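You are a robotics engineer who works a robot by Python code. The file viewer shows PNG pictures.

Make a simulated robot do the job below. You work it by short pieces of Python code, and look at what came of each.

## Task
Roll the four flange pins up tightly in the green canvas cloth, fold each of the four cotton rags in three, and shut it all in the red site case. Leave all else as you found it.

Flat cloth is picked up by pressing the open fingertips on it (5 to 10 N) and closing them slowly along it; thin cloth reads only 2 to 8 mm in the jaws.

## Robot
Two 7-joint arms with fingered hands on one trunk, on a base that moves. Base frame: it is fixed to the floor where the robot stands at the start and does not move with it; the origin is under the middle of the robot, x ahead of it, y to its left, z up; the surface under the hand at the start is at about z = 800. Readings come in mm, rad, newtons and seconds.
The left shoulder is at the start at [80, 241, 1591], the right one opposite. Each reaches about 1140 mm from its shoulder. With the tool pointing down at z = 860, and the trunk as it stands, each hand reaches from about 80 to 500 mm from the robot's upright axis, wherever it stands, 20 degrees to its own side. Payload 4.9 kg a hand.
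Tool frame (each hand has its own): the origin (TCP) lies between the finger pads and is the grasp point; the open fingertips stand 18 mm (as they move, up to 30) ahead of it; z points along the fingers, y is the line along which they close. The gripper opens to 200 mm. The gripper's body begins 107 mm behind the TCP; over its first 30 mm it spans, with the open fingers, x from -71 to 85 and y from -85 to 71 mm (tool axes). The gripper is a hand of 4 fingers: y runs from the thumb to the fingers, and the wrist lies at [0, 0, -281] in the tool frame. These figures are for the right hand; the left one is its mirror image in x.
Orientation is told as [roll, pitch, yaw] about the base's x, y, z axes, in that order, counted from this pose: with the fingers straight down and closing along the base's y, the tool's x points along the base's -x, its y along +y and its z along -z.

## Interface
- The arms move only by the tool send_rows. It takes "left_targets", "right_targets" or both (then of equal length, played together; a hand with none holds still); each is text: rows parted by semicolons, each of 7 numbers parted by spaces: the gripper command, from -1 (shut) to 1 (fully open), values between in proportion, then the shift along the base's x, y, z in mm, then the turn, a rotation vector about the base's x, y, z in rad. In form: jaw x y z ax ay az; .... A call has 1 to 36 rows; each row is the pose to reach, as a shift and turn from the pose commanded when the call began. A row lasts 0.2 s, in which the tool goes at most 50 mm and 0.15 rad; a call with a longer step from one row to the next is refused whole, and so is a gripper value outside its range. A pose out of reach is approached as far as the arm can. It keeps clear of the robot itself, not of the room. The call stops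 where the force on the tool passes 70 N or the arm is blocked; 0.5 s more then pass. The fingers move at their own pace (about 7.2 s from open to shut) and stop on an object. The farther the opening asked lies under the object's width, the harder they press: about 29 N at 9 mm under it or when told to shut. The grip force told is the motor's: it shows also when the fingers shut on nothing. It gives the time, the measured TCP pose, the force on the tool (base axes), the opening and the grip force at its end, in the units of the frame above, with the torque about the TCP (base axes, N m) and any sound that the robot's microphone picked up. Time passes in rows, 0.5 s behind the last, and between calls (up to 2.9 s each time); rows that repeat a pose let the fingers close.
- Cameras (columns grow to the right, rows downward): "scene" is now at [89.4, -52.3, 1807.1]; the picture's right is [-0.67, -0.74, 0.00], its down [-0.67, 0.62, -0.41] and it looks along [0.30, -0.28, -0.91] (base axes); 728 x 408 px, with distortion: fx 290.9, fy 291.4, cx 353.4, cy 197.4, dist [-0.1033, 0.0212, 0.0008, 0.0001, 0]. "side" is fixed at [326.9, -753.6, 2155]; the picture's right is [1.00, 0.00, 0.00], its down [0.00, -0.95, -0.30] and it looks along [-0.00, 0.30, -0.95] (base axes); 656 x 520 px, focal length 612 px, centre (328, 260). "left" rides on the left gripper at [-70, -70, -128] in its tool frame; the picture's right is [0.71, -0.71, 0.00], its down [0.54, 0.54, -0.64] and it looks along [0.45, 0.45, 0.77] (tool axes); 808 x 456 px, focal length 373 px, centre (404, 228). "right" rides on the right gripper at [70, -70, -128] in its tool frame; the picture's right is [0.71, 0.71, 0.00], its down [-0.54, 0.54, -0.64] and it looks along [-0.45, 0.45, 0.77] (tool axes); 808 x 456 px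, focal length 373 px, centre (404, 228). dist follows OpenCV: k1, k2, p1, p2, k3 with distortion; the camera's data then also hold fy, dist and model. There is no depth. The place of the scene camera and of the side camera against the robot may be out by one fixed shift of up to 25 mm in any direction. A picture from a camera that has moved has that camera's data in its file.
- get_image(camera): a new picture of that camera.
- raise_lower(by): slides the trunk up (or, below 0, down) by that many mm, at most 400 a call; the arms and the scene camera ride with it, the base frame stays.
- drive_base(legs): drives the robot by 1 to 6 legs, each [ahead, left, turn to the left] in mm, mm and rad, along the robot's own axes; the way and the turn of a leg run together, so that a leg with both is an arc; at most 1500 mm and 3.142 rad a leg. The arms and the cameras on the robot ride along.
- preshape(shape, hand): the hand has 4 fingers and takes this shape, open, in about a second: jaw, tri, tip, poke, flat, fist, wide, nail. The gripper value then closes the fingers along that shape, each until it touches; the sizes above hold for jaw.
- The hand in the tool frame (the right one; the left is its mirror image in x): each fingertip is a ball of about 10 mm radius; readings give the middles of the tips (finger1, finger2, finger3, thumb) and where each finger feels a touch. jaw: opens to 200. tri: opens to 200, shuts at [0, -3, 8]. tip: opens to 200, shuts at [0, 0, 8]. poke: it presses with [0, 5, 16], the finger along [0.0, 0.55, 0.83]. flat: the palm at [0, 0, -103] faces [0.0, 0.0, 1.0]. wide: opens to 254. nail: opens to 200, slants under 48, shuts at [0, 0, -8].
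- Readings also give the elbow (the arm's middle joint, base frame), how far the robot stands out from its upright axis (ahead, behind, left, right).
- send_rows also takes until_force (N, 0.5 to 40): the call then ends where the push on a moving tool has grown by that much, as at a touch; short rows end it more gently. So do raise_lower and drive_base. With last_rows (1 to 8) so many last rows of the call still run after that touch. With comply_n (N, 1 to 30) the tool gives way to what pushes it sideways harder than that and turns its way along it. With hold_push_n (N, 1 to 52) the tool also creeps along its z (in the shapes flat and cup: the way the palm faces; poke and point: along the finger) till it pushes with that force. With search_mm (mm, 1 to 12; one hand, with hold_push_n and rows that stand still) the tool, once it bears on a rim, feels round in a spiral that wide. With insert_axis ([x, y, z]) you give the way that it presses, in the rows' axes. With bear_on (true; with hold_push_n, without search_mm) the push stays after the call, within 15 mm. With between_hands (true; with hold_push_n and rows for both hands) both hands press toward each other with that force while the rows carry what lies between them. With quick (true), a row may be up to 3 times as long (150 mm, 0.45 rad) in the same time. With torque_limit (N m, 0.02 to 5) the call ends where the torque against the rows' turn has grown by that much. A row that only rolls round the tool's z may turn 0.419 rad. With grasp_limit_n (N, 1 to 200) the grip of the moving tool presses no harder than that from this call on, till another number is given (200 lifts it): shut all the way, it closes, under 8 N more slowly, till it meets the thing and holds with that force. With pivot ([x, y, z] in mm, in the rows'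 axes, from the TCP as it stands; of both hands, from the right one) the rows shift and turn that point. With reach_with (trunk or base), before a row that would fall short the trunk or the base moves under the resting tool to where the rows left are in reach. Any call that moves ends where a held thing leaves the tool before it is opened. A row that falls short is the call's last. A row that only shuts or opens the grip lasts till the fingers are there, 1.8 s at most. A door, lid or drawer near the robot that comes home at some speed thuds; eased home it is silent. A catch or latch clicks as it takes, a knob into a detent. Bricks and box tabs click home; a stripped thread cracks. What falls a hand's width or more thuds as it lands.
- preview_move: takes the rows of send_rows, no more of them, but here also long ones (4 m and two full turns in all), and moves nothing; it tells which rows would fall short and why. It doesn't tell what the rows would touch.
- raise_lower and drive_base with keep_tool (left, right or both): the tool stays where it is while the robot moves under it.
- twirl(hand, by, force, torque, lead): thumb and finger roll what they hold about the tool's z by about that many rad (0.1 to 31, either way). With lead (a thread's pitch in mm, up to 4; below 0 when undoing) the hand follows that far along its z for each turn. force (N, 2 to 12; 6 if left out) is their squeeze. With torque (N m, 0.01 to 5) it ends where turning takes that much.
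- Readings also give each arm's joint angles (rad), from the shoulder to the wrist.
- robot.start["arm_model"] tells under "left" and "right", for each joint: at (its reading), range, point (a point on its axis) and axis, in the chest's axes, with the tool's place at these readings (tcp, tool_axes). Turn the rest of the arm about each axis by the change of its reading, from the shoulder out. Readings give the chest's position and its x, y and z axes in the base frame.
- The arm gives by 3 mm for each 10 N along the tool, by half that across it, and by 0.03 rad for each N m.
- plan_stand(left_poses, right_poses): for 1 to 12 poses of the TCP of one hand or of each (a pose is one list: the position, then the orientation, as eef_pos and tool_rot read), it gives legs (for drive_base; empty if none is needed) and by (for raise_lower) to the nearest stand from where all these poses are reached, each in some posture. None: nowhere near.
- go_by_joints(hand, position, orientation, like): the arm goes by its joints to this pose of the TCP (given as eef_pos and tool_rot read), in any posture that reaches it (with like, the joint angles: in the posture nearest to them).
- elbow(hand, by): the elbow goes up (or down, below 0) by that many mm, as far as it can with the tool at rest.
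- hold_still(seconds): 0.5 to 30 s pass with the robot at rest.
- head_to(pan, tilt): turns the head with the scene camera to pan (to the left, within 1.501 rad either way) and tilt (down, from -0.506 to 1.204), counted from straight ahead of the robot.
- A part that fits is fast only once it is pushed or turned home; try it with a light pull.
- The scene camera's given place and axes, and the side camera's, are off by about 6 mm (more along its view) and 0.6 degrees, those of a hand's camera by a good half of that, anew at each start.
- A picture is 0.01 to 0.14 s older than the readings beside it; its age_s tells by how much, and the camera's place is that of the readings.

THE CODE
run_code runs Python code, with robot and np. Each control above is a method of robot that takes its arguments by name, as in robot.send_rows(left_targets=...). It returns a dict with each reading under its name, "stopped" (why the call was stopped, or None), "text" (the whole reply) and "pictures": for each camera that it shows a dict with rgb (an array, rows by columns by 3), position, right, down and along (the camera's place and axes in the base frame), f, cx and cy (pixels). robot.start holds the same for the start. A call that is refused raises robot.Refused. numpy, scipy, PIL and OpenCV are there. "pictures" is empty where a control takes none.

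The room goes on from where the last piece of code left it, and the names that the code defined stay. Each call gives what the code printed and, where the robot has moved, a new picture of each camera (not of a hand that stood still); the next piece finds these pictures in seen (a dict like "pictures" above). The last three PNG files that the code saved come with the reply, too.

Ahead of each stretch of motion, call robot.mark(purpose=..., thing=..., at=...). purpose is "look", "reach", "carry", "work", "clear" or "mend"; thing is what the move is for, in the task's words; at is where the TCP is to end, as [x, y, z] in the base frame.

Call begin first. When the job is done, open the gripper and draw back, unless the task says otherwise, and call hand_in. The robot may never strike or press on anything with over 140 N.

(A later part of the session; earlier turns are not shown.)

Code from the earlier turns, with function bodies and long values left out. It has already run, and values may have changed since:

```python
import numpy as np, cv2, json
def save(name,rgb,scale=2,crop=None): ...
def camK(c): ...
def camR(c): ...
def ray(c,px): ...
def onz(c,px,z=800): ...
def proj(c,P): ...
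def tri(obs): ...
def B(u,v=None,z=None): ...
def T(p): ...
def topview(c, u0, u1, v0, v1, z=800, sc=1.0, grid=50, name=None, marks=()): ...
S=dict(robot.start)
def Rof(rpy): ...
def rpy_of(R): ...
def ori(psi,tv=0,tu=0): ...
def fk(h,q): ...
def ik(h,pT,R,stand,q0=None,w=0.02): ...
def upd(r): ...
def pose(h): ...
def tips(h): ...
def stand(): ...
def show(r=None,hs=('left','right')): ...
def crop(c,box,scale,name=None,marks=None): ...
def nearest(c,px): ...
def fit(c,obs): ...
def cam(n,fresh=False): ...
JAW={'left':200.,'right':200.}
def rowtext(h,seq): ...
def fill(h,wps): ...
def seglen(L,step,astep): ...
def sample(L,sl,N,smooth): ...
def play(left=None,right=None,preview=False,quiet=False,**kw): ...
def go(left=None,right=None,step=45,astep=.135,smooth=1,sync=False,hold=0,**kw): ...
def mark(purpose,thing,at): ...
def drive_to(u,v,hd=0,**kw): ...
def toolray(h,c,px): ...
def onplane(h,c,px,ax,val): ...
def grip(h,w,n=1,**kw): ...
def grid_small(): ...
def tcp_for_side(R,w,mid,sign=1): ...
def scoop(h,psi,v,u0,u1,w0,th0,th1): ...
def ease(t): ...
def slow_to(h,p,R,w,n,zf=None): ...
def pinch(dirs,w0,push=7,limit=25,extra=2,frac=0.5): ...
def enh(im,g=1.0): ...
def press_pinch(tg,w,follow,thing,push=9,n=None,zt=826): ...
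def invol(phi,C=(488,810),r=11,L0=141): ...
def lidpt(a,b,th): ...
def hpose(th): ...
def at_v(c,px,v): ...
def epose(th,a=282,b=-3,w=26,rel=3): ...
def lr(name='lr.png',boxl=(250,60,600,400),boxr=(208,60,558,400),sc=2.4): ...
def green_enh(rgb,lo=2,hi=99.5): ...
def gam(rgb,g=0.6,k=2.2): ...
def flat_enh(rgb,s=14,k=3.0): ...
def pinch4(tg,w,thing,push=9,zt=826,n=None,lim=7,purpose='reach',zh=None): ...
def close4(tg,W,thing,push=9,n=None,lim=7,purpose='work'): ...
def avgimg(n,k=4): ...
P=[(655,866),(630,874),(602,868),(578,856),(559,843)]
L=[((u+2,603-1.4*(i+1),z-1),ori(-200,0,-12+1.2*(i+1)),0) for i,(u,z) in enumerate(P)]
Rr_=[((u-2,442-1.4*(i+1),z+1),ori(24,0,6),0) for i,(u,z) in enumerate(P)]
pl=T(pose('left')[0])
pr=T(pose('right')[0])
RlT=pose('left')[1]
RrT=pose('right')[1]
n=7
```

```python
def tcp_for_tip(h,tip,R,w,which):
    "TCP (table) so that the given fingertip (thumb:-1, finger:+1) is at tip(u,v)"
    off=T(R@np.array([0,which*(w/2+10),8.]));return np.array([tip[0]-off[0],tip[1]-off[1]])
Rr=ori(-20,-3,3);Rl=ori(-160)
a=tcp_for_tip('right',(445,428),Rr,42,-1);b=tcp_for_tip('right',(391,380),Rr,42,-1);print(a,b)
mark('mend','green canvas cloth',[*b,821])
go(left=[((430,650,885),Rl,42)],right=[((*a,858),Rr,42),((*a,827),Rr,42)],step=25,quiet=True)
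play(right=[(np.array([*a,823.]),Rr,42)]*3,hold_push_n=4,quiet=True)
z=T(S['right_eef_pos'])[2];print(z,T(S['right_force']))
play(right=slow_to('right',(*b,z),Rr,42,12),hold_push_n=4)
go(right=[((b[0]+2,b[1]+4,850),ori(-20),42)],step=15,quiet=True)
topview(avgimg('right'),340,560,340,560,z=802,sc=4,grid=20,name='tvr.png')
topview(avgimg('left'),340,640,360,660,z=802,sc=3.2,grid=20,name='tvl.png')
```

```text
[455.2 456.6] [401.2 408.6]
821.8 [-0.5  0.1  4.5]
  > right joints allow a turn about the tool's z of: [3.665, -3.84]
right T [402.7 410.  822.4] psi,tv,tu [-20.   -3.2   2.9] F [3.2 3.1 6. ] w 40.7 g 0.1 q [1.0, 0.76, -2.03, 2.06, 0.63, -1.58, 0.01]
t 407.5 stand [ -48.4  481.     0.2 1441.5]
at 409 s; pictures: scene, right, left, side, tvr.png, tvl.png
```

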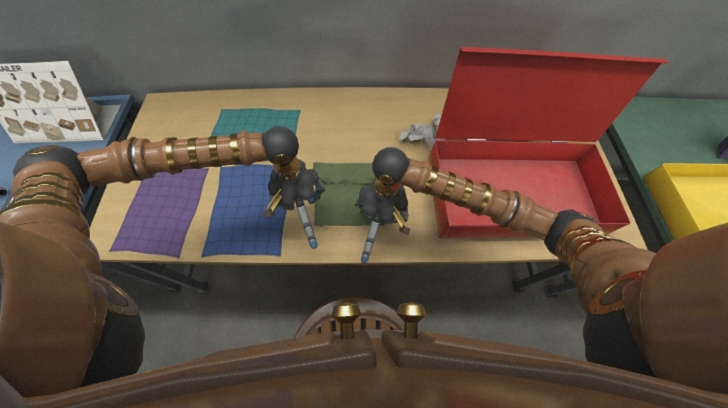

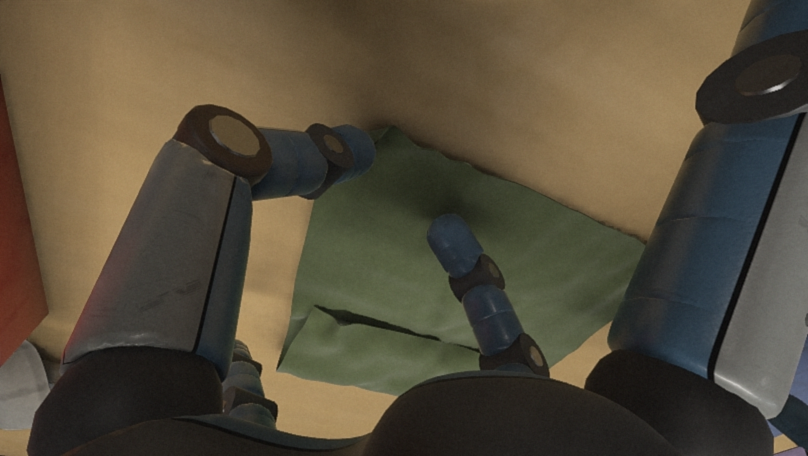

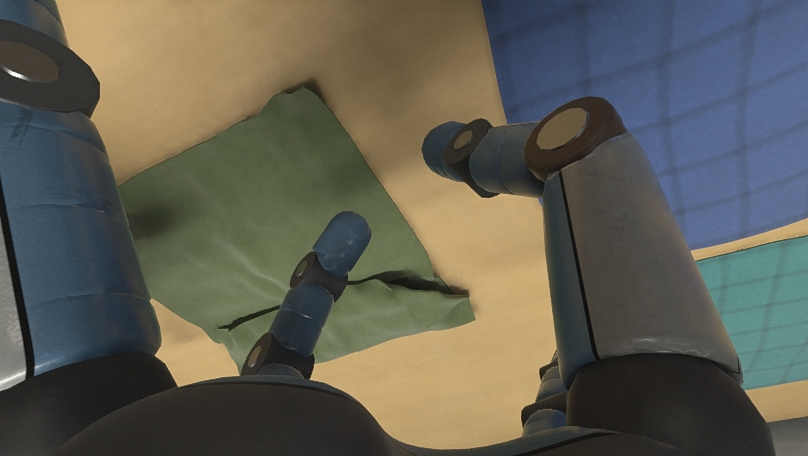

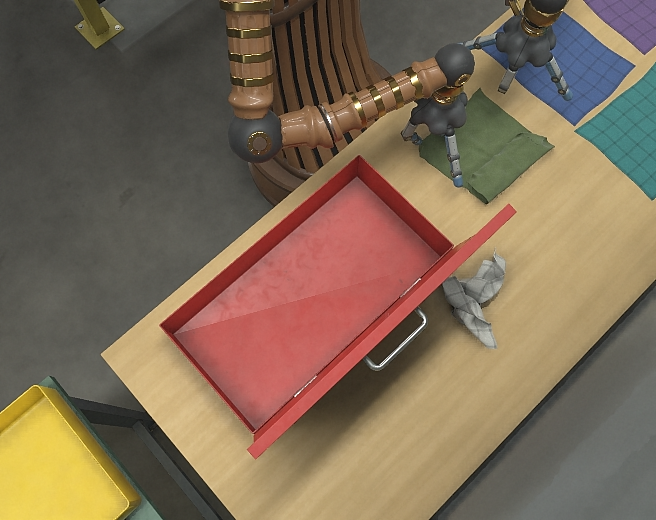

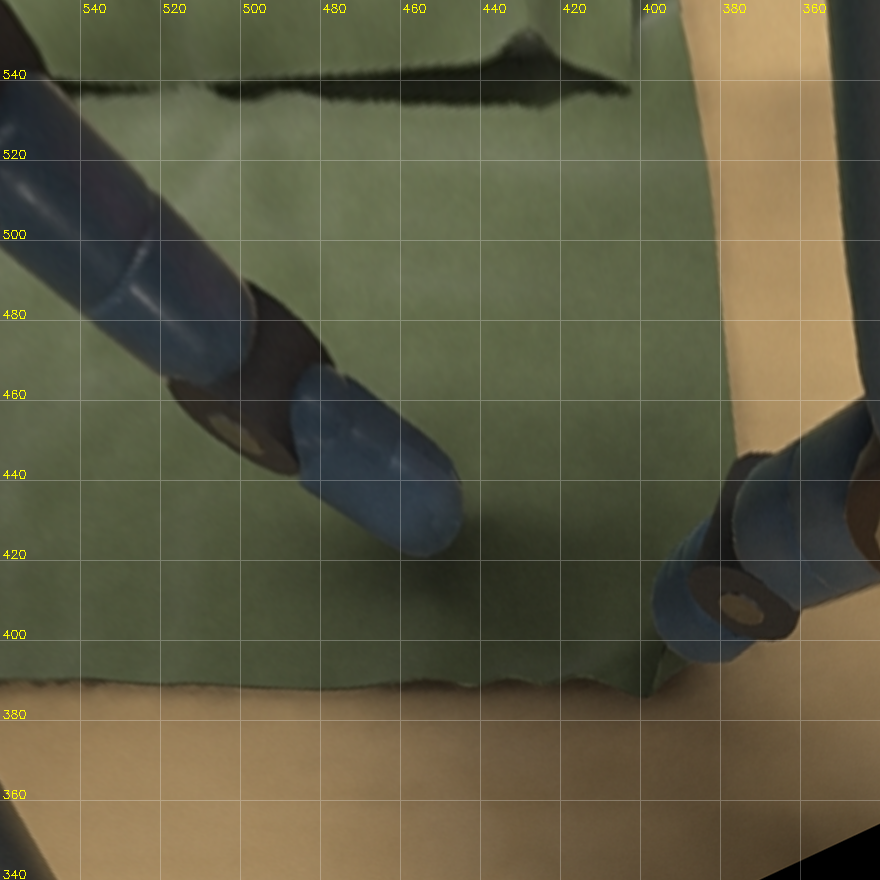

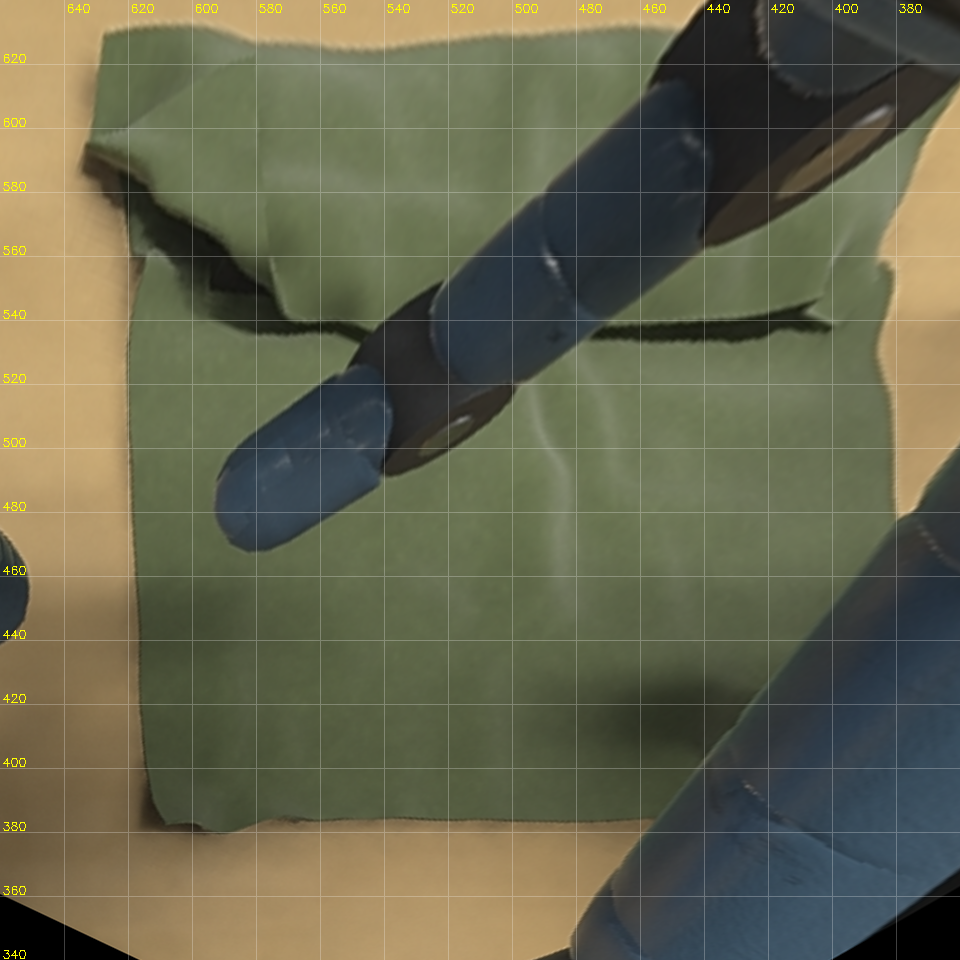

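```python
Rl=ori(-158);Rr=ori(-22)
tg={'left':((401,577),Rl,(0,-1)),'right':((409,411),Rr,(0,1))}
mark('reach','green canvas cloth',[401,577,820])
r=go(left=[((402,590,856),Rl,40),((401,577,826),Rl,40)],right=[((408,411,845),Rr,40),((409,411,826),Rr,40)],preview=True)
```

```text
every row is in reach
left fingertips at the last pose, as now bent (base frame): [[564.0, 163.0, 836.0], [681.0, 74.0, 817.0], [825.0, 42.0, 837.0], [707.0, 131.0, 817.0]]
right fingertips at the last pose, as now bent (base frame): [[527.0, 119.0, 839.0], [609.0, -5.0, 818.0], [633.0, -151.0, 837.0], [551.0, -28.0, 818.0]]
at 409 s; pictures: scene, side
```

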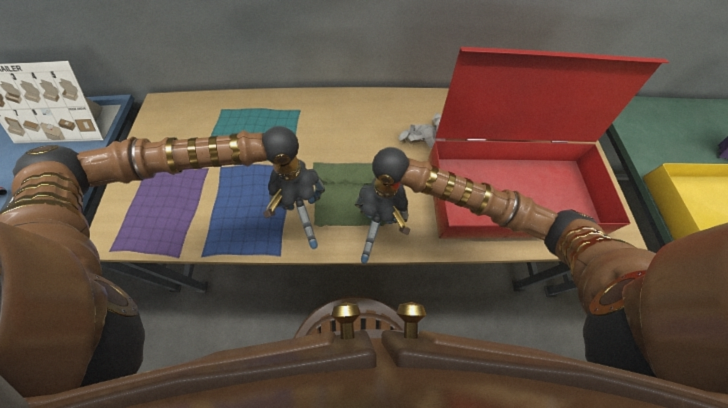

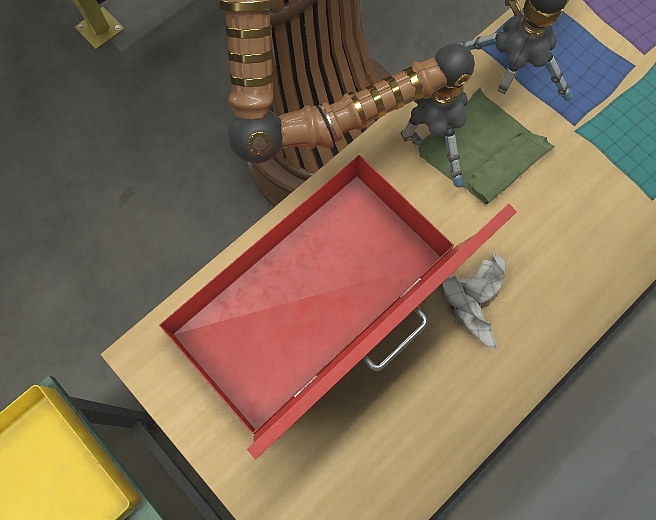

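```python
go(left=[((402,588,852),Rl,42)],right=[((408,411,846),Rr,42)],step=30,quiet=True)
press_pinch(tg,42,5,'green canvas cloth')
pl=T(pose('left')[0]);pr=T(pose('right')[0])
mark('work','green canvas cloth',[420,585,870])
go(left=[(pl+[6,4,20],Rl,0),(pl+[16,12,48],ori(-162),0)],right=[(pr+[5,-1,20],Rr,0),(pr+[13,-2,48],ori(-18),0)],step=18,sync=True)
lr(boxl=(200,100,620,440),boxr=(190,100,610,440),sc=2)
```

```text
{'left': (np.float64(819.2), np.float64(9.5)), 'right': (np.float64(818.9), np.float64(10.6))}
  > left_mean force: [0.47, 2.53, 9.06]
  > right_mean force: [-2.12, -1.88, 8.93]
  > right_touch: [-, -, -, [0.8, -1.3, 16.5]]
  > left joints allow a turn about the tool's z of: [3.84, -3.665]
  > right joints allow a turn about the tool's z of: [3.665, -3.84]
left T [401.4 573.  817.1] psi,tv,tu [-157.8    0.3    0. ] F [-1.3  1.7  7.2] w 10.7 g 6.8 q [0.79, 1.04, -2.1, 2.02, 0.86, -1.39, 0.26]
right T [409.7 414.5 816.4] psi,tv,tu [-22.2   0.1  -0.2] F [ 0.  -2.9  9.6] w 12.0 g 6.6 q [0.91, 0.74, -1.95, 1.99, 0.68, -1.65, 0.03]
t 418.8 stand [ -48.4  481.     0.2 1441.6]
left [[-115.6, 0.5, 6.4], [-0.1, 20.4, 5.8], [127.6, 0.6, 0.7], [0.3, 0.0, 5.2]]
right [[115.0, -0.4, 6.8], [-0.1, 19.7, 4.3], [-120.6, -0.8, 5.0], [0.4, 0.5, 5.3]]
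  > left joints allow a turn about the tool's z of: [3.665, -3.665]
  > right joints allow a turn about the tool's z of: [3.665, -3.665]
left T [416.7 583.9 863.1] psi,tv,tu [-162.    0.   -0.] F [-1.5 -1.1 -0.4] w 10.3 g 6.3 q [0.8, 1.12, -2.05, 2.09, 0.93, -1.43, 0.18]
right T [421.6 414.2 860.4] psi,tv,tu [-18.   0.  -0.] F [-1.4  2.6 -2.3] w 11.1 g 7.1 q [0.87, 0.78, -1.87, 2.05, 0.74, -1.71, -0.02]
t 420.2 stand [ -48.4  481.     0.2 1441.5]
at 420 s; pictures: scene, right, left, side, lr.png
```

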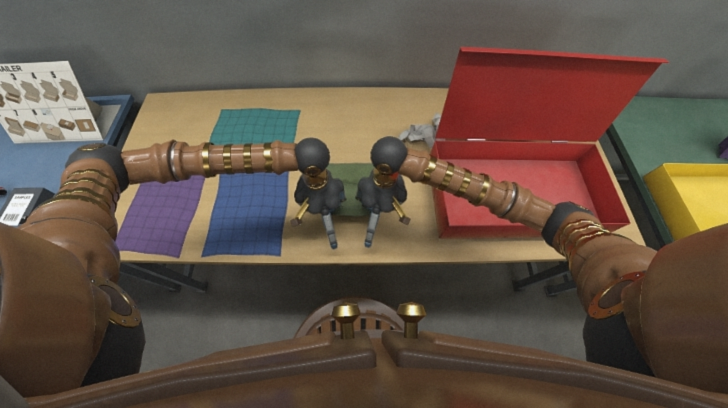

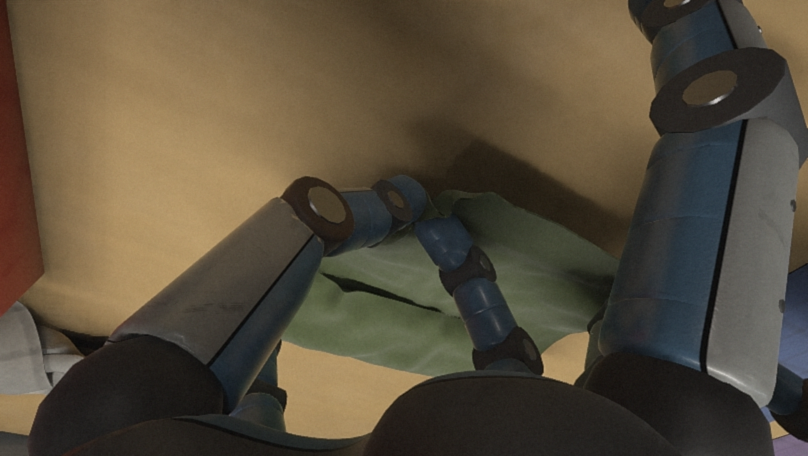

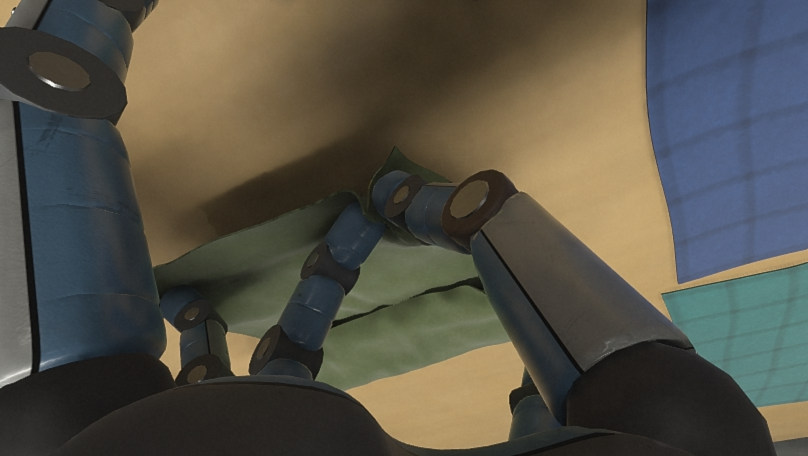

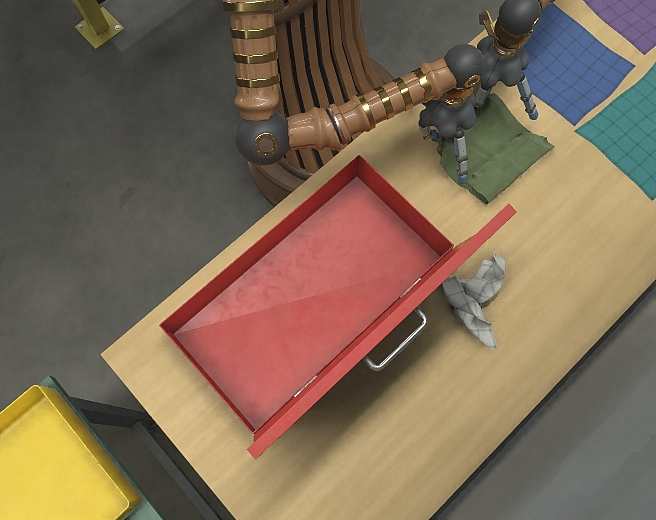

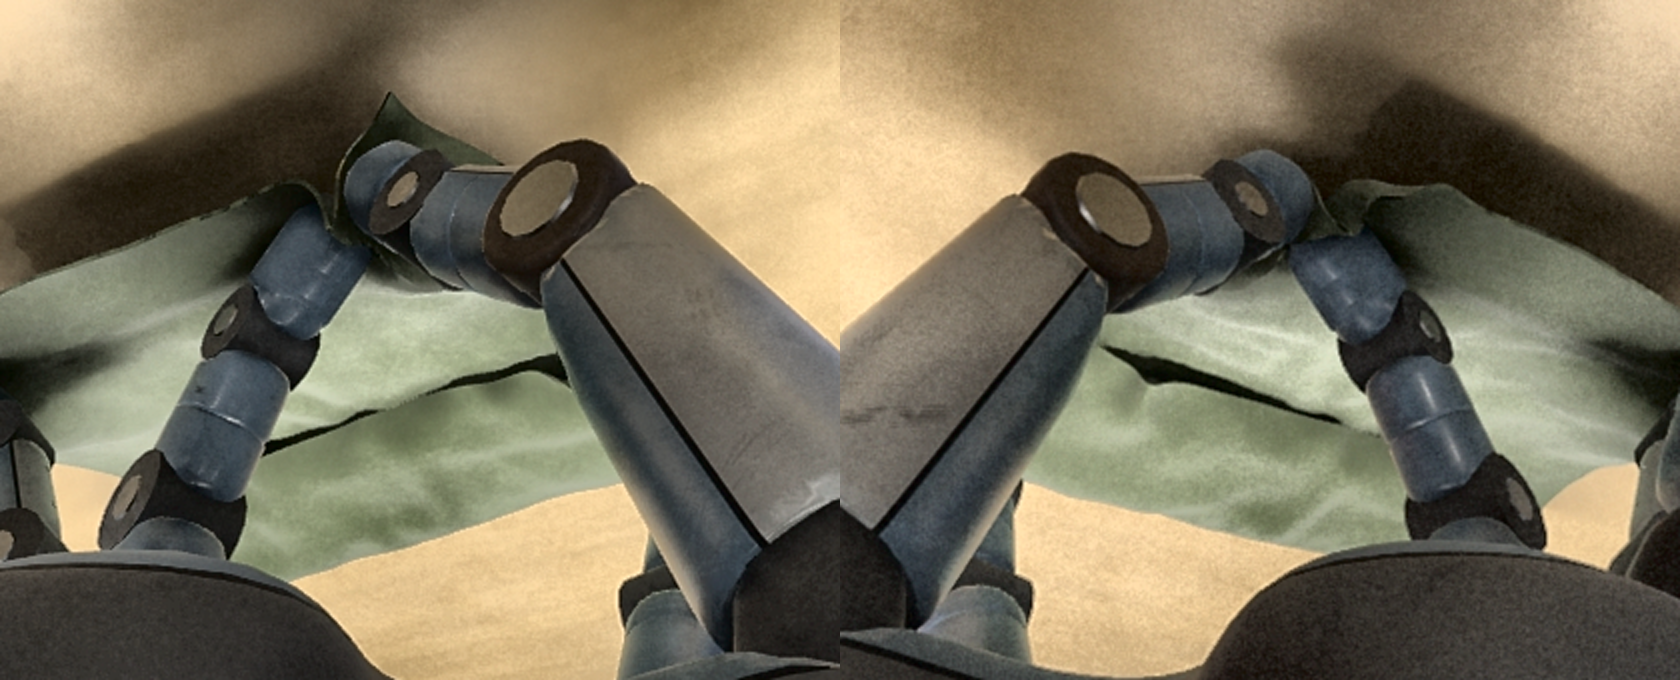

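```python
def inv2(phi,C,r,L0):
    a=np.radians(phi);n=np.array([-np.sin(a),-np.cos(a)]);t=np.array([-np.cos(a),np.sin(a)])
    return np.array(C)+r*n+(L0-r*a)*t+[0,8]
L=[];Rr_=[]
for ph in (40,60,80,100,120,140,158):
    k=(ph-20)/138
    u,z=inv2(ph,(557,810),11,150);L.append(((u,584+9*k,z),ori(-162-38*k),0))
    u,z=inv2(ph,(555,810),11,143);Rr_.append(((u,414+9*k,z),ori(-18+38*k),0))
print(L[-1][0],Rr_[-1][0])
mark('work','green canvas cloth',L[-1][0])
go(left=L,right=Rr_,step=22,sync=True)
lr(boxl=(100,0,560,340),boxr=(250,0,710,340),sc=1.9)
topview(avgimg('scene'),450,750,350,680,z=812,sc=2.6,grid=50,name='tv_scene.png')
```

```text
(np.float64(663.8318752811806), 593.0, np.float64(873.026761538201)) (np.float64(655.3415882992131), 423.0, np.float64(870.4045153842897))
  > left joints allow a turn about the tool's z of: [2.094, -4.363]
  > right joints allow a turn about the tool's z of: [4.363, -2.094]
left T [663.6 593.1 872.1] psi,tv,tu [160.    0.1   0. ] F [-1.9  0.7  0.1] w 10.1 g 7.0 q [0.52, 1.25, -1.84, 1.43, 1.27, -1.27, -0.92]
right T [656.1 422.1 870.5] psi,tv,tu [20.   0.3  0. ] F [ 0.1  1.7 -1.2] w 11.1 g 7.1 q [0.47, 1.03, -1.57, 1.41, 1.03, -1.49, -0.96]
t 424.1 stand [ -48.4  481.     0.2 1441.7]
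at 424 s; pictures: scene, right, left, side, lr.png, tv_scene.png
```

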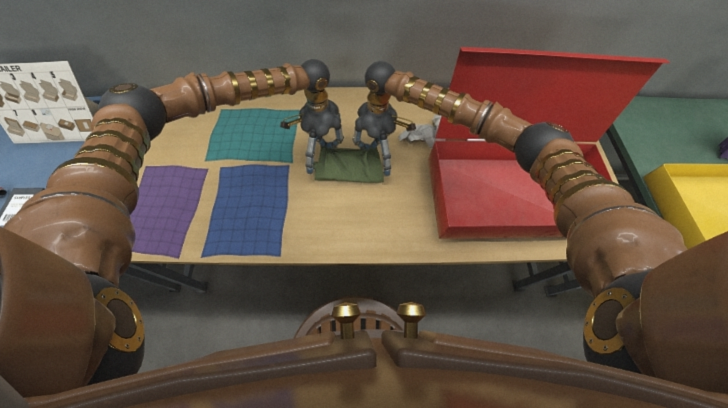

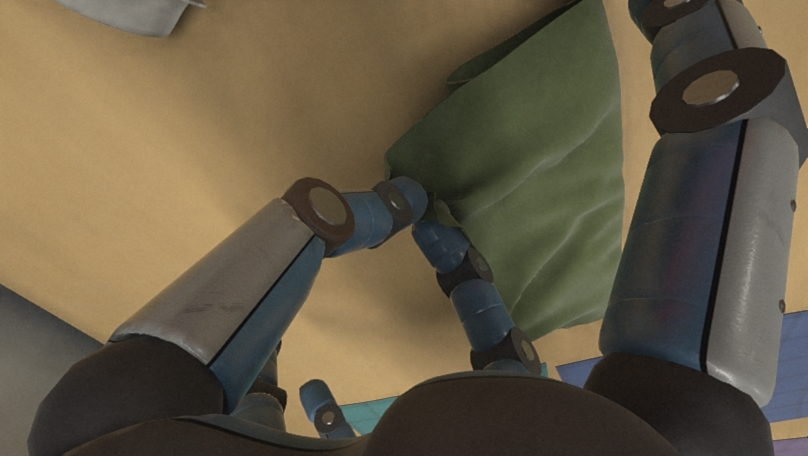

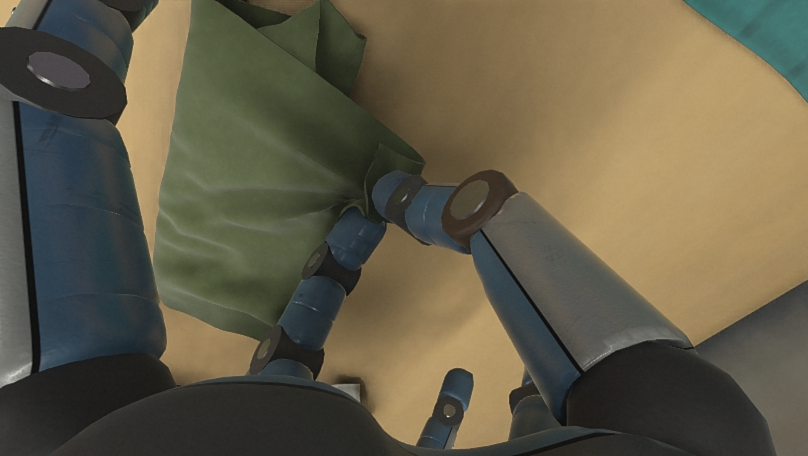

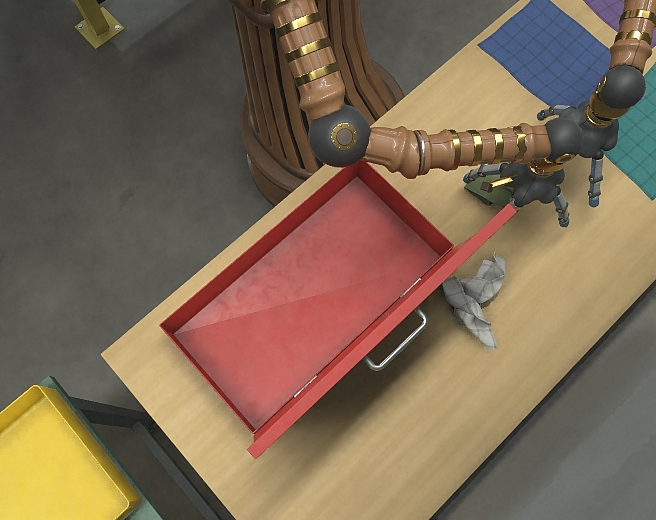

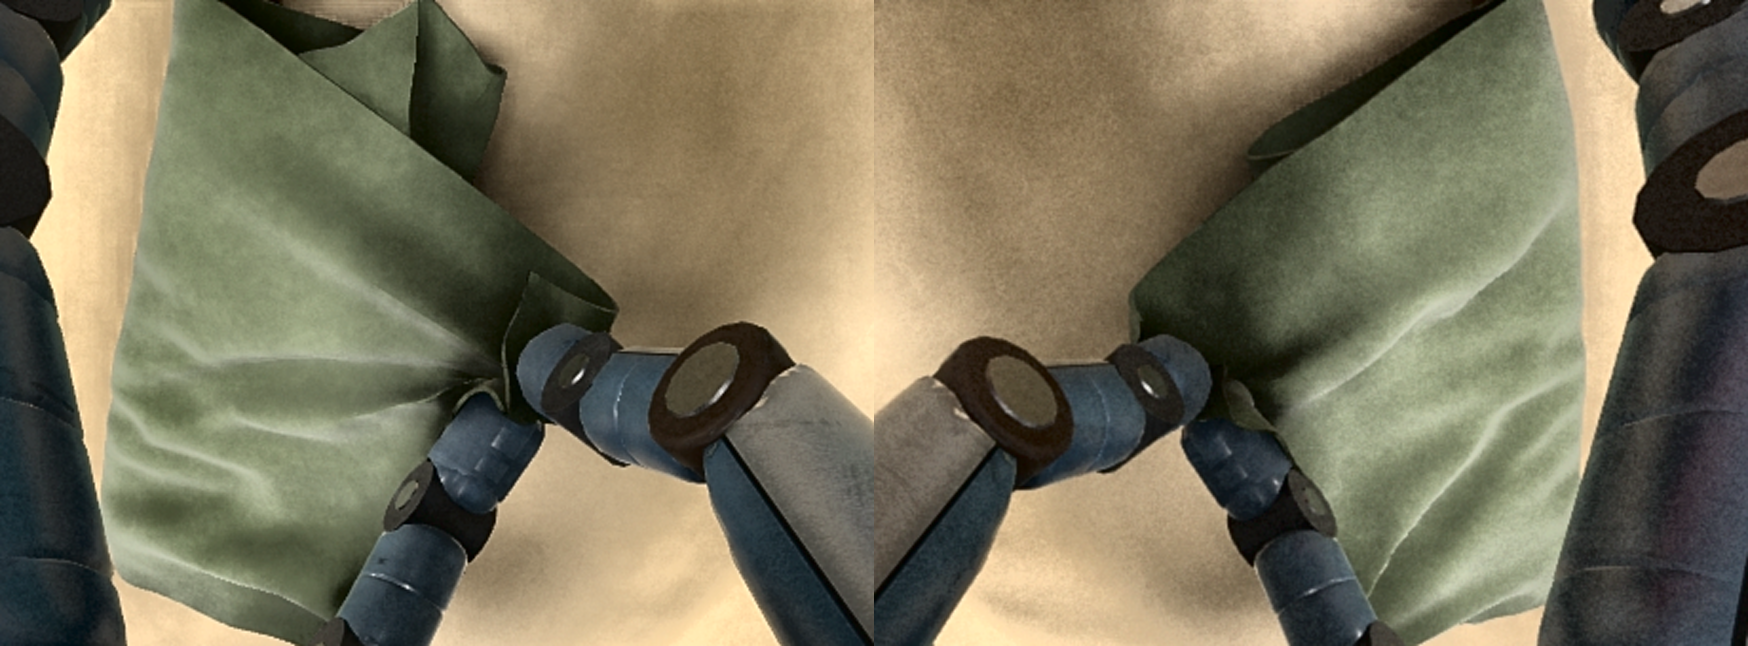

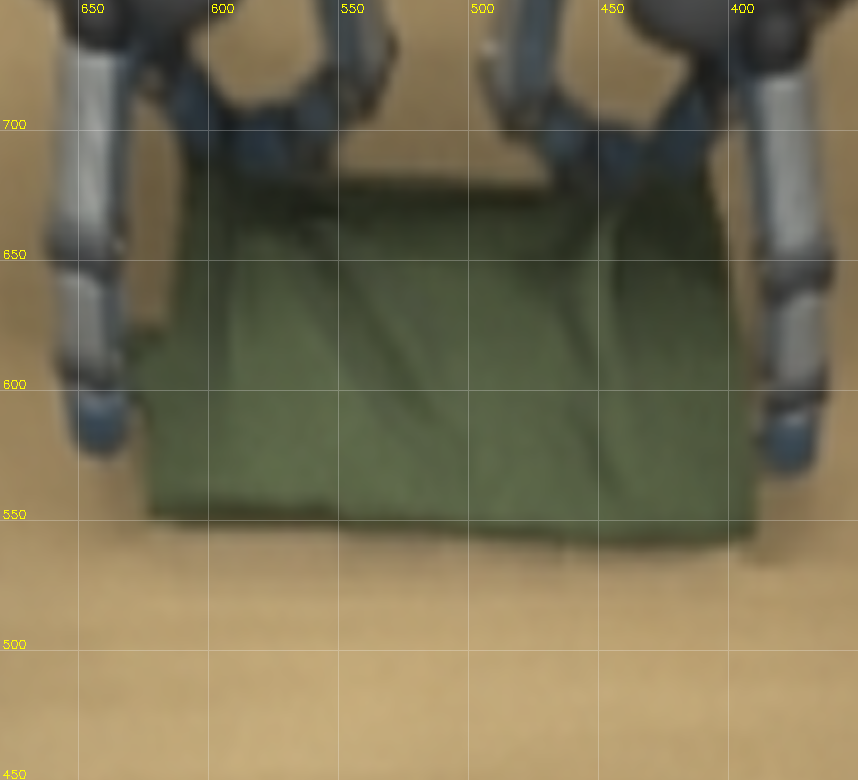

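```python
Rl=ori(-204);Rr=ori(24)
mark('work','green canvas cloth',[675,594,836])
go(left=[((671,594,852),ori(-202),0),((675,594,836),Rl,0)],right=[((666,422,852),ori(22),0),((672,421,836),Rr,0)],step=11,sync=True)
mark('clear','green canvas cloth',[640,660,900])
pl=T(pose('left')[0]);pr=T(pose('right')[0]);n=7
play(left=[(pl+np.array([14,12,-8])*ease((i+1)/n),Rl,44) for i in range(n)],right=[(pr+np.array([14,-14,-8])*ease((i+1)/n),Rr,44) for i in range(n)],quiet=True)
go(left=[((700,616,850),Rl,46),((650,680,905),ori(-215),50)],right=[((698,400,850),Rr,46),((620,350,915),ori(35),50)],step=26,quiet=True)
topview(avgimg('scene'),450,750,350,680,z=812,sc=2.6,grid=50,name='tv_scene.png')
topview(avgimg('left'),500,720,440,680,z=812,sc=3.6,grid=20,name='tvl.png')
topview(avgimg('right'),500,720,350,590,z=812,sc=3.6,grid=20,name='tvr.png')
```

```text
> left joints allow a turn about the tool's z of: [1.92, -4.363]
  > right joints allow a turn about the tool's z of: [4.538, -1.92]
left T [675.6 594.2 835.7] psi,tv,tu [156.1  -0.   -0.3] F [-2.3 -2.4 -0.2] w 10.3 g 7.1 q [0.49, 1.2, -1.85, 1.33, 1.26, -1.22, -1.04]
right T [671.4 421.7 835.5] psi,tv,tu [24.2 -0.1  0. ] F [-0.9  2.7 -1.3] w 11.1 g 6.5 q [0.43, 1.02, -1.59, 1.3, 1.03, -1.41, -1.07]
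t 425.8 stand [ -48.4  481.     0.2 1442.2]
at 430 s; pictures: scene, right, left, side, tv_scene.png, tvl.png, tvr.png
```

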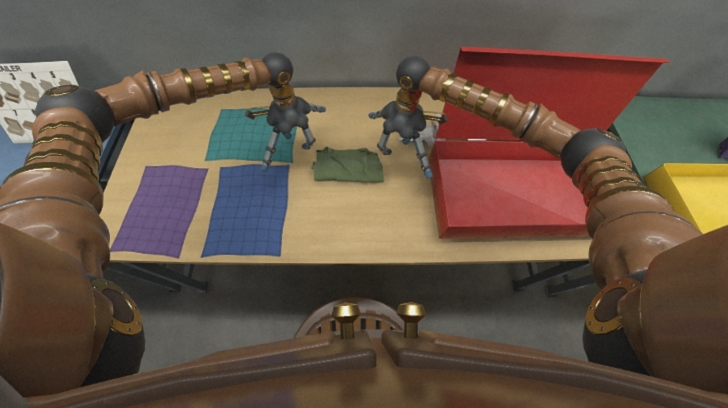

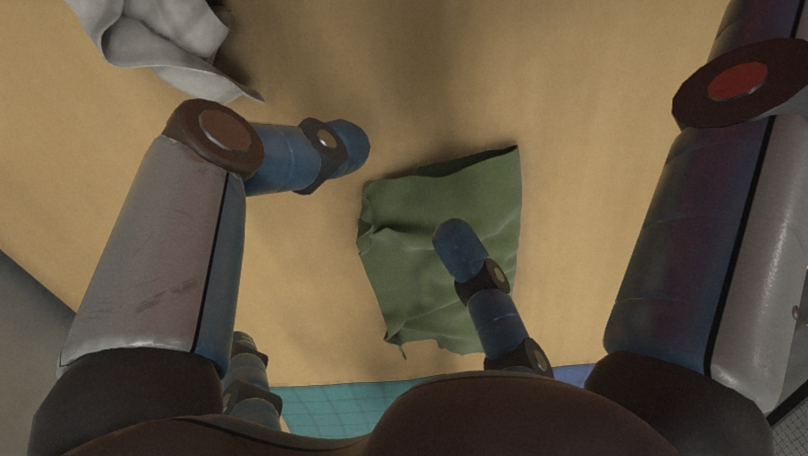

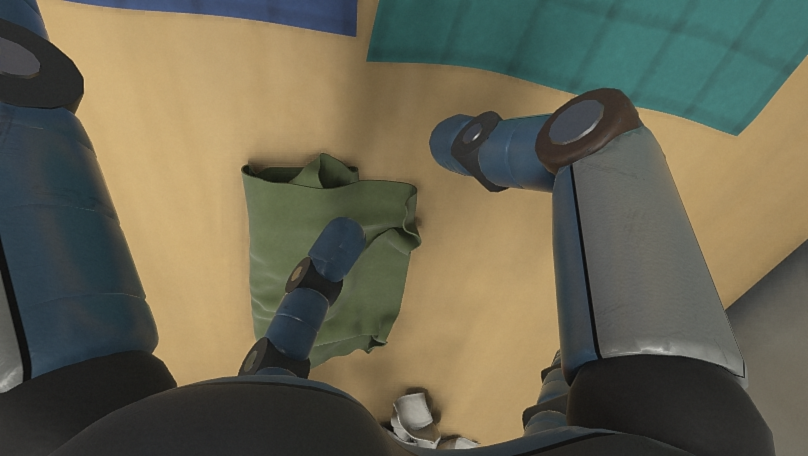

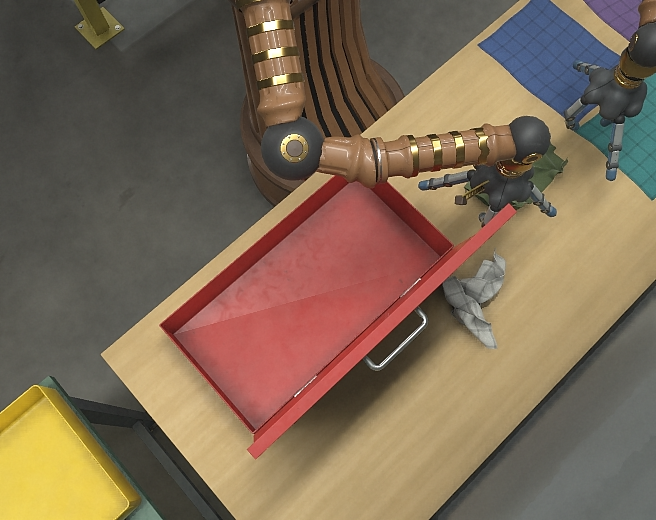

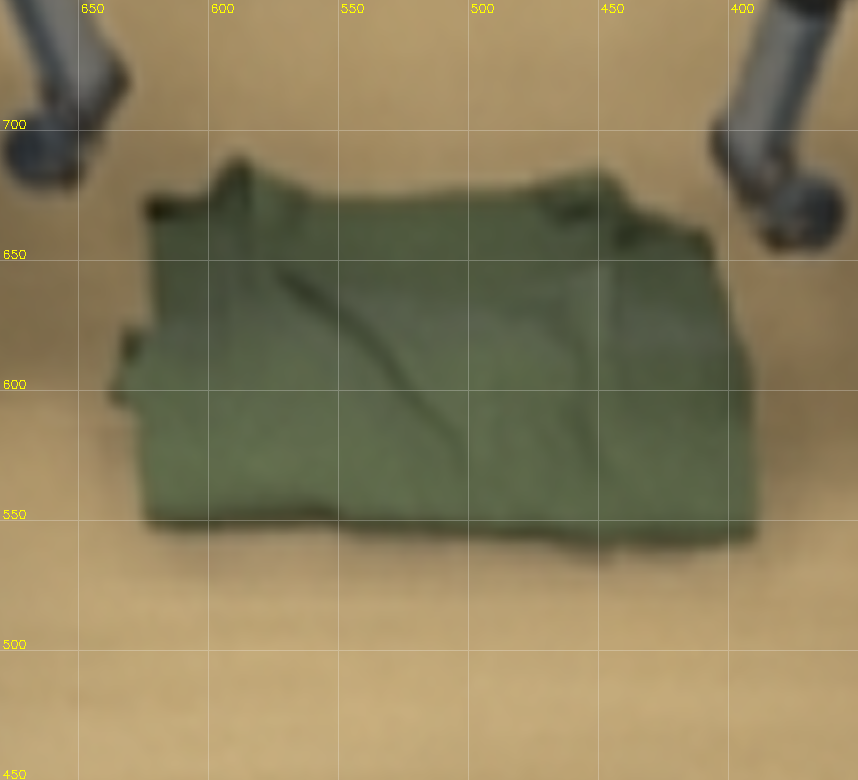

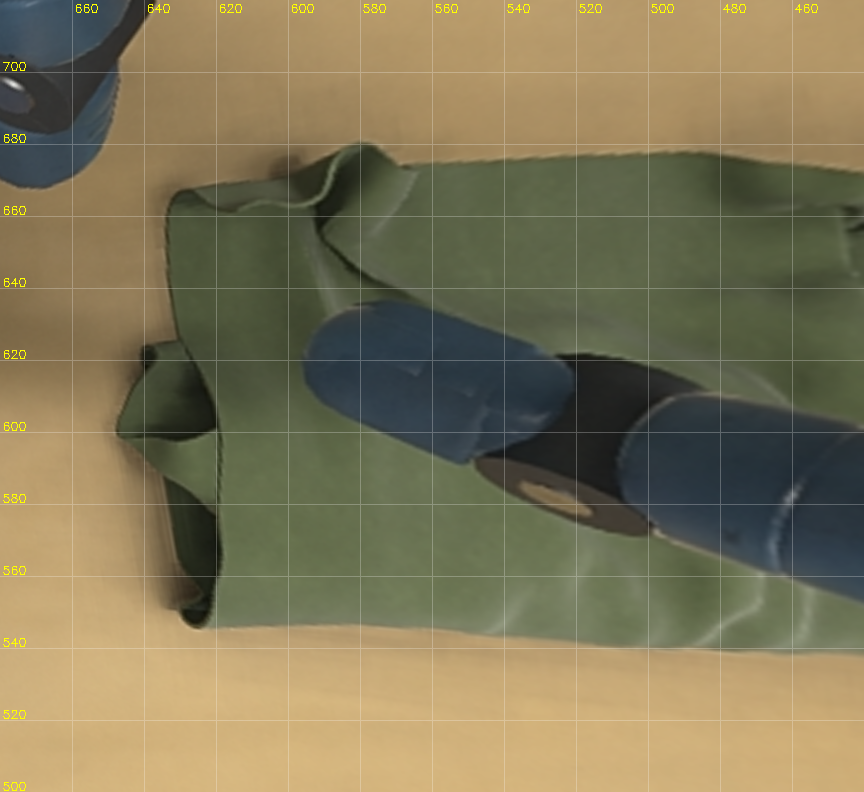

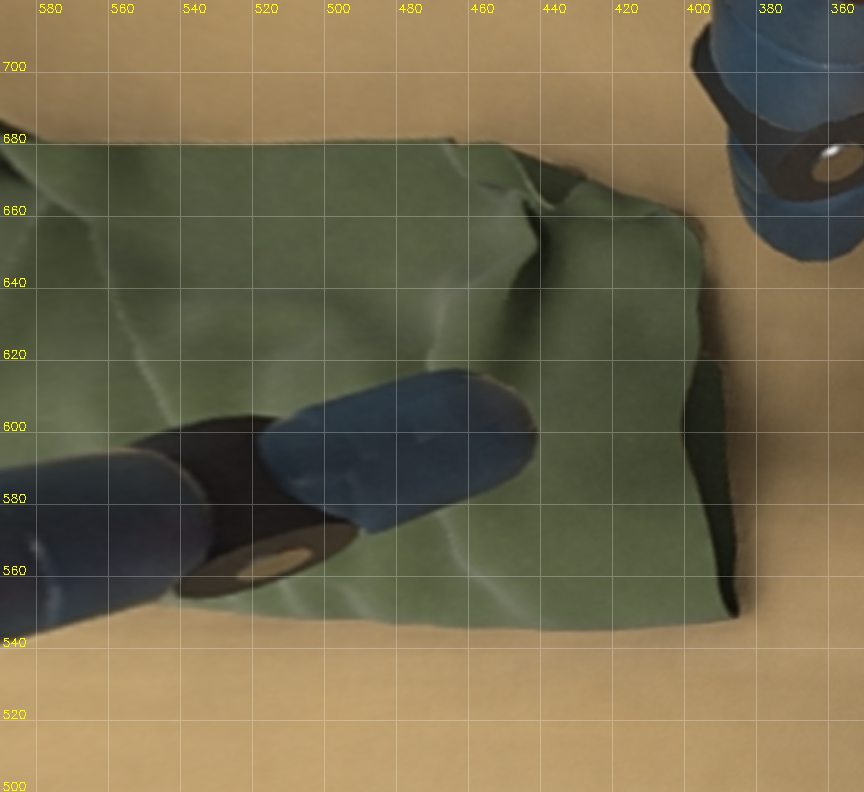

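```python
upd(robot.preshape(shape='jaw',hand='left'));upd(robot.preshape(shape='jaw',hand='right'));JAW['left']=JAW['right']=200
RL,RR=ori(-225,0,2.5),ori(45,0,-2.5)
mark('reach','rolled flange pins',[581,625,822])
play(left=slow_to('left',(581,626,868),RL,124,14),right=slow_to('right',(579,389,868),RR,124,14),quiet=True)
print(tips('left'),tips('right'))
topview(avgimg('left'),500,720,480,700,z=812,sc=3.6,grid=20,name='tvl.png',marks=[t[:2] for t in tips('left')])
topview(avgimg('right'),500,720,320,540,z=812,sc=3.6,grid=20,name='tvr.png',marks=[t[:2] for t in tips('right')])
lr(boxl=(220,60,620,400),boxr=(190,60,590,400),sc=2.1)
```

```text
[[531.1 677.  861.9]
 [530.7 576.4 856.8]
 [632.2 575.2 858.1]
 [632.3 677.3 863.4]] [[528.9 339.1 862.7]
 [528.4 440.  859.1]
 [630.2 439.6 858.6]
 [630.  337.4 862.8]]
at 435 s; pictures: scene, right, left, side, tvl.png, tvr.png, lr.png
```

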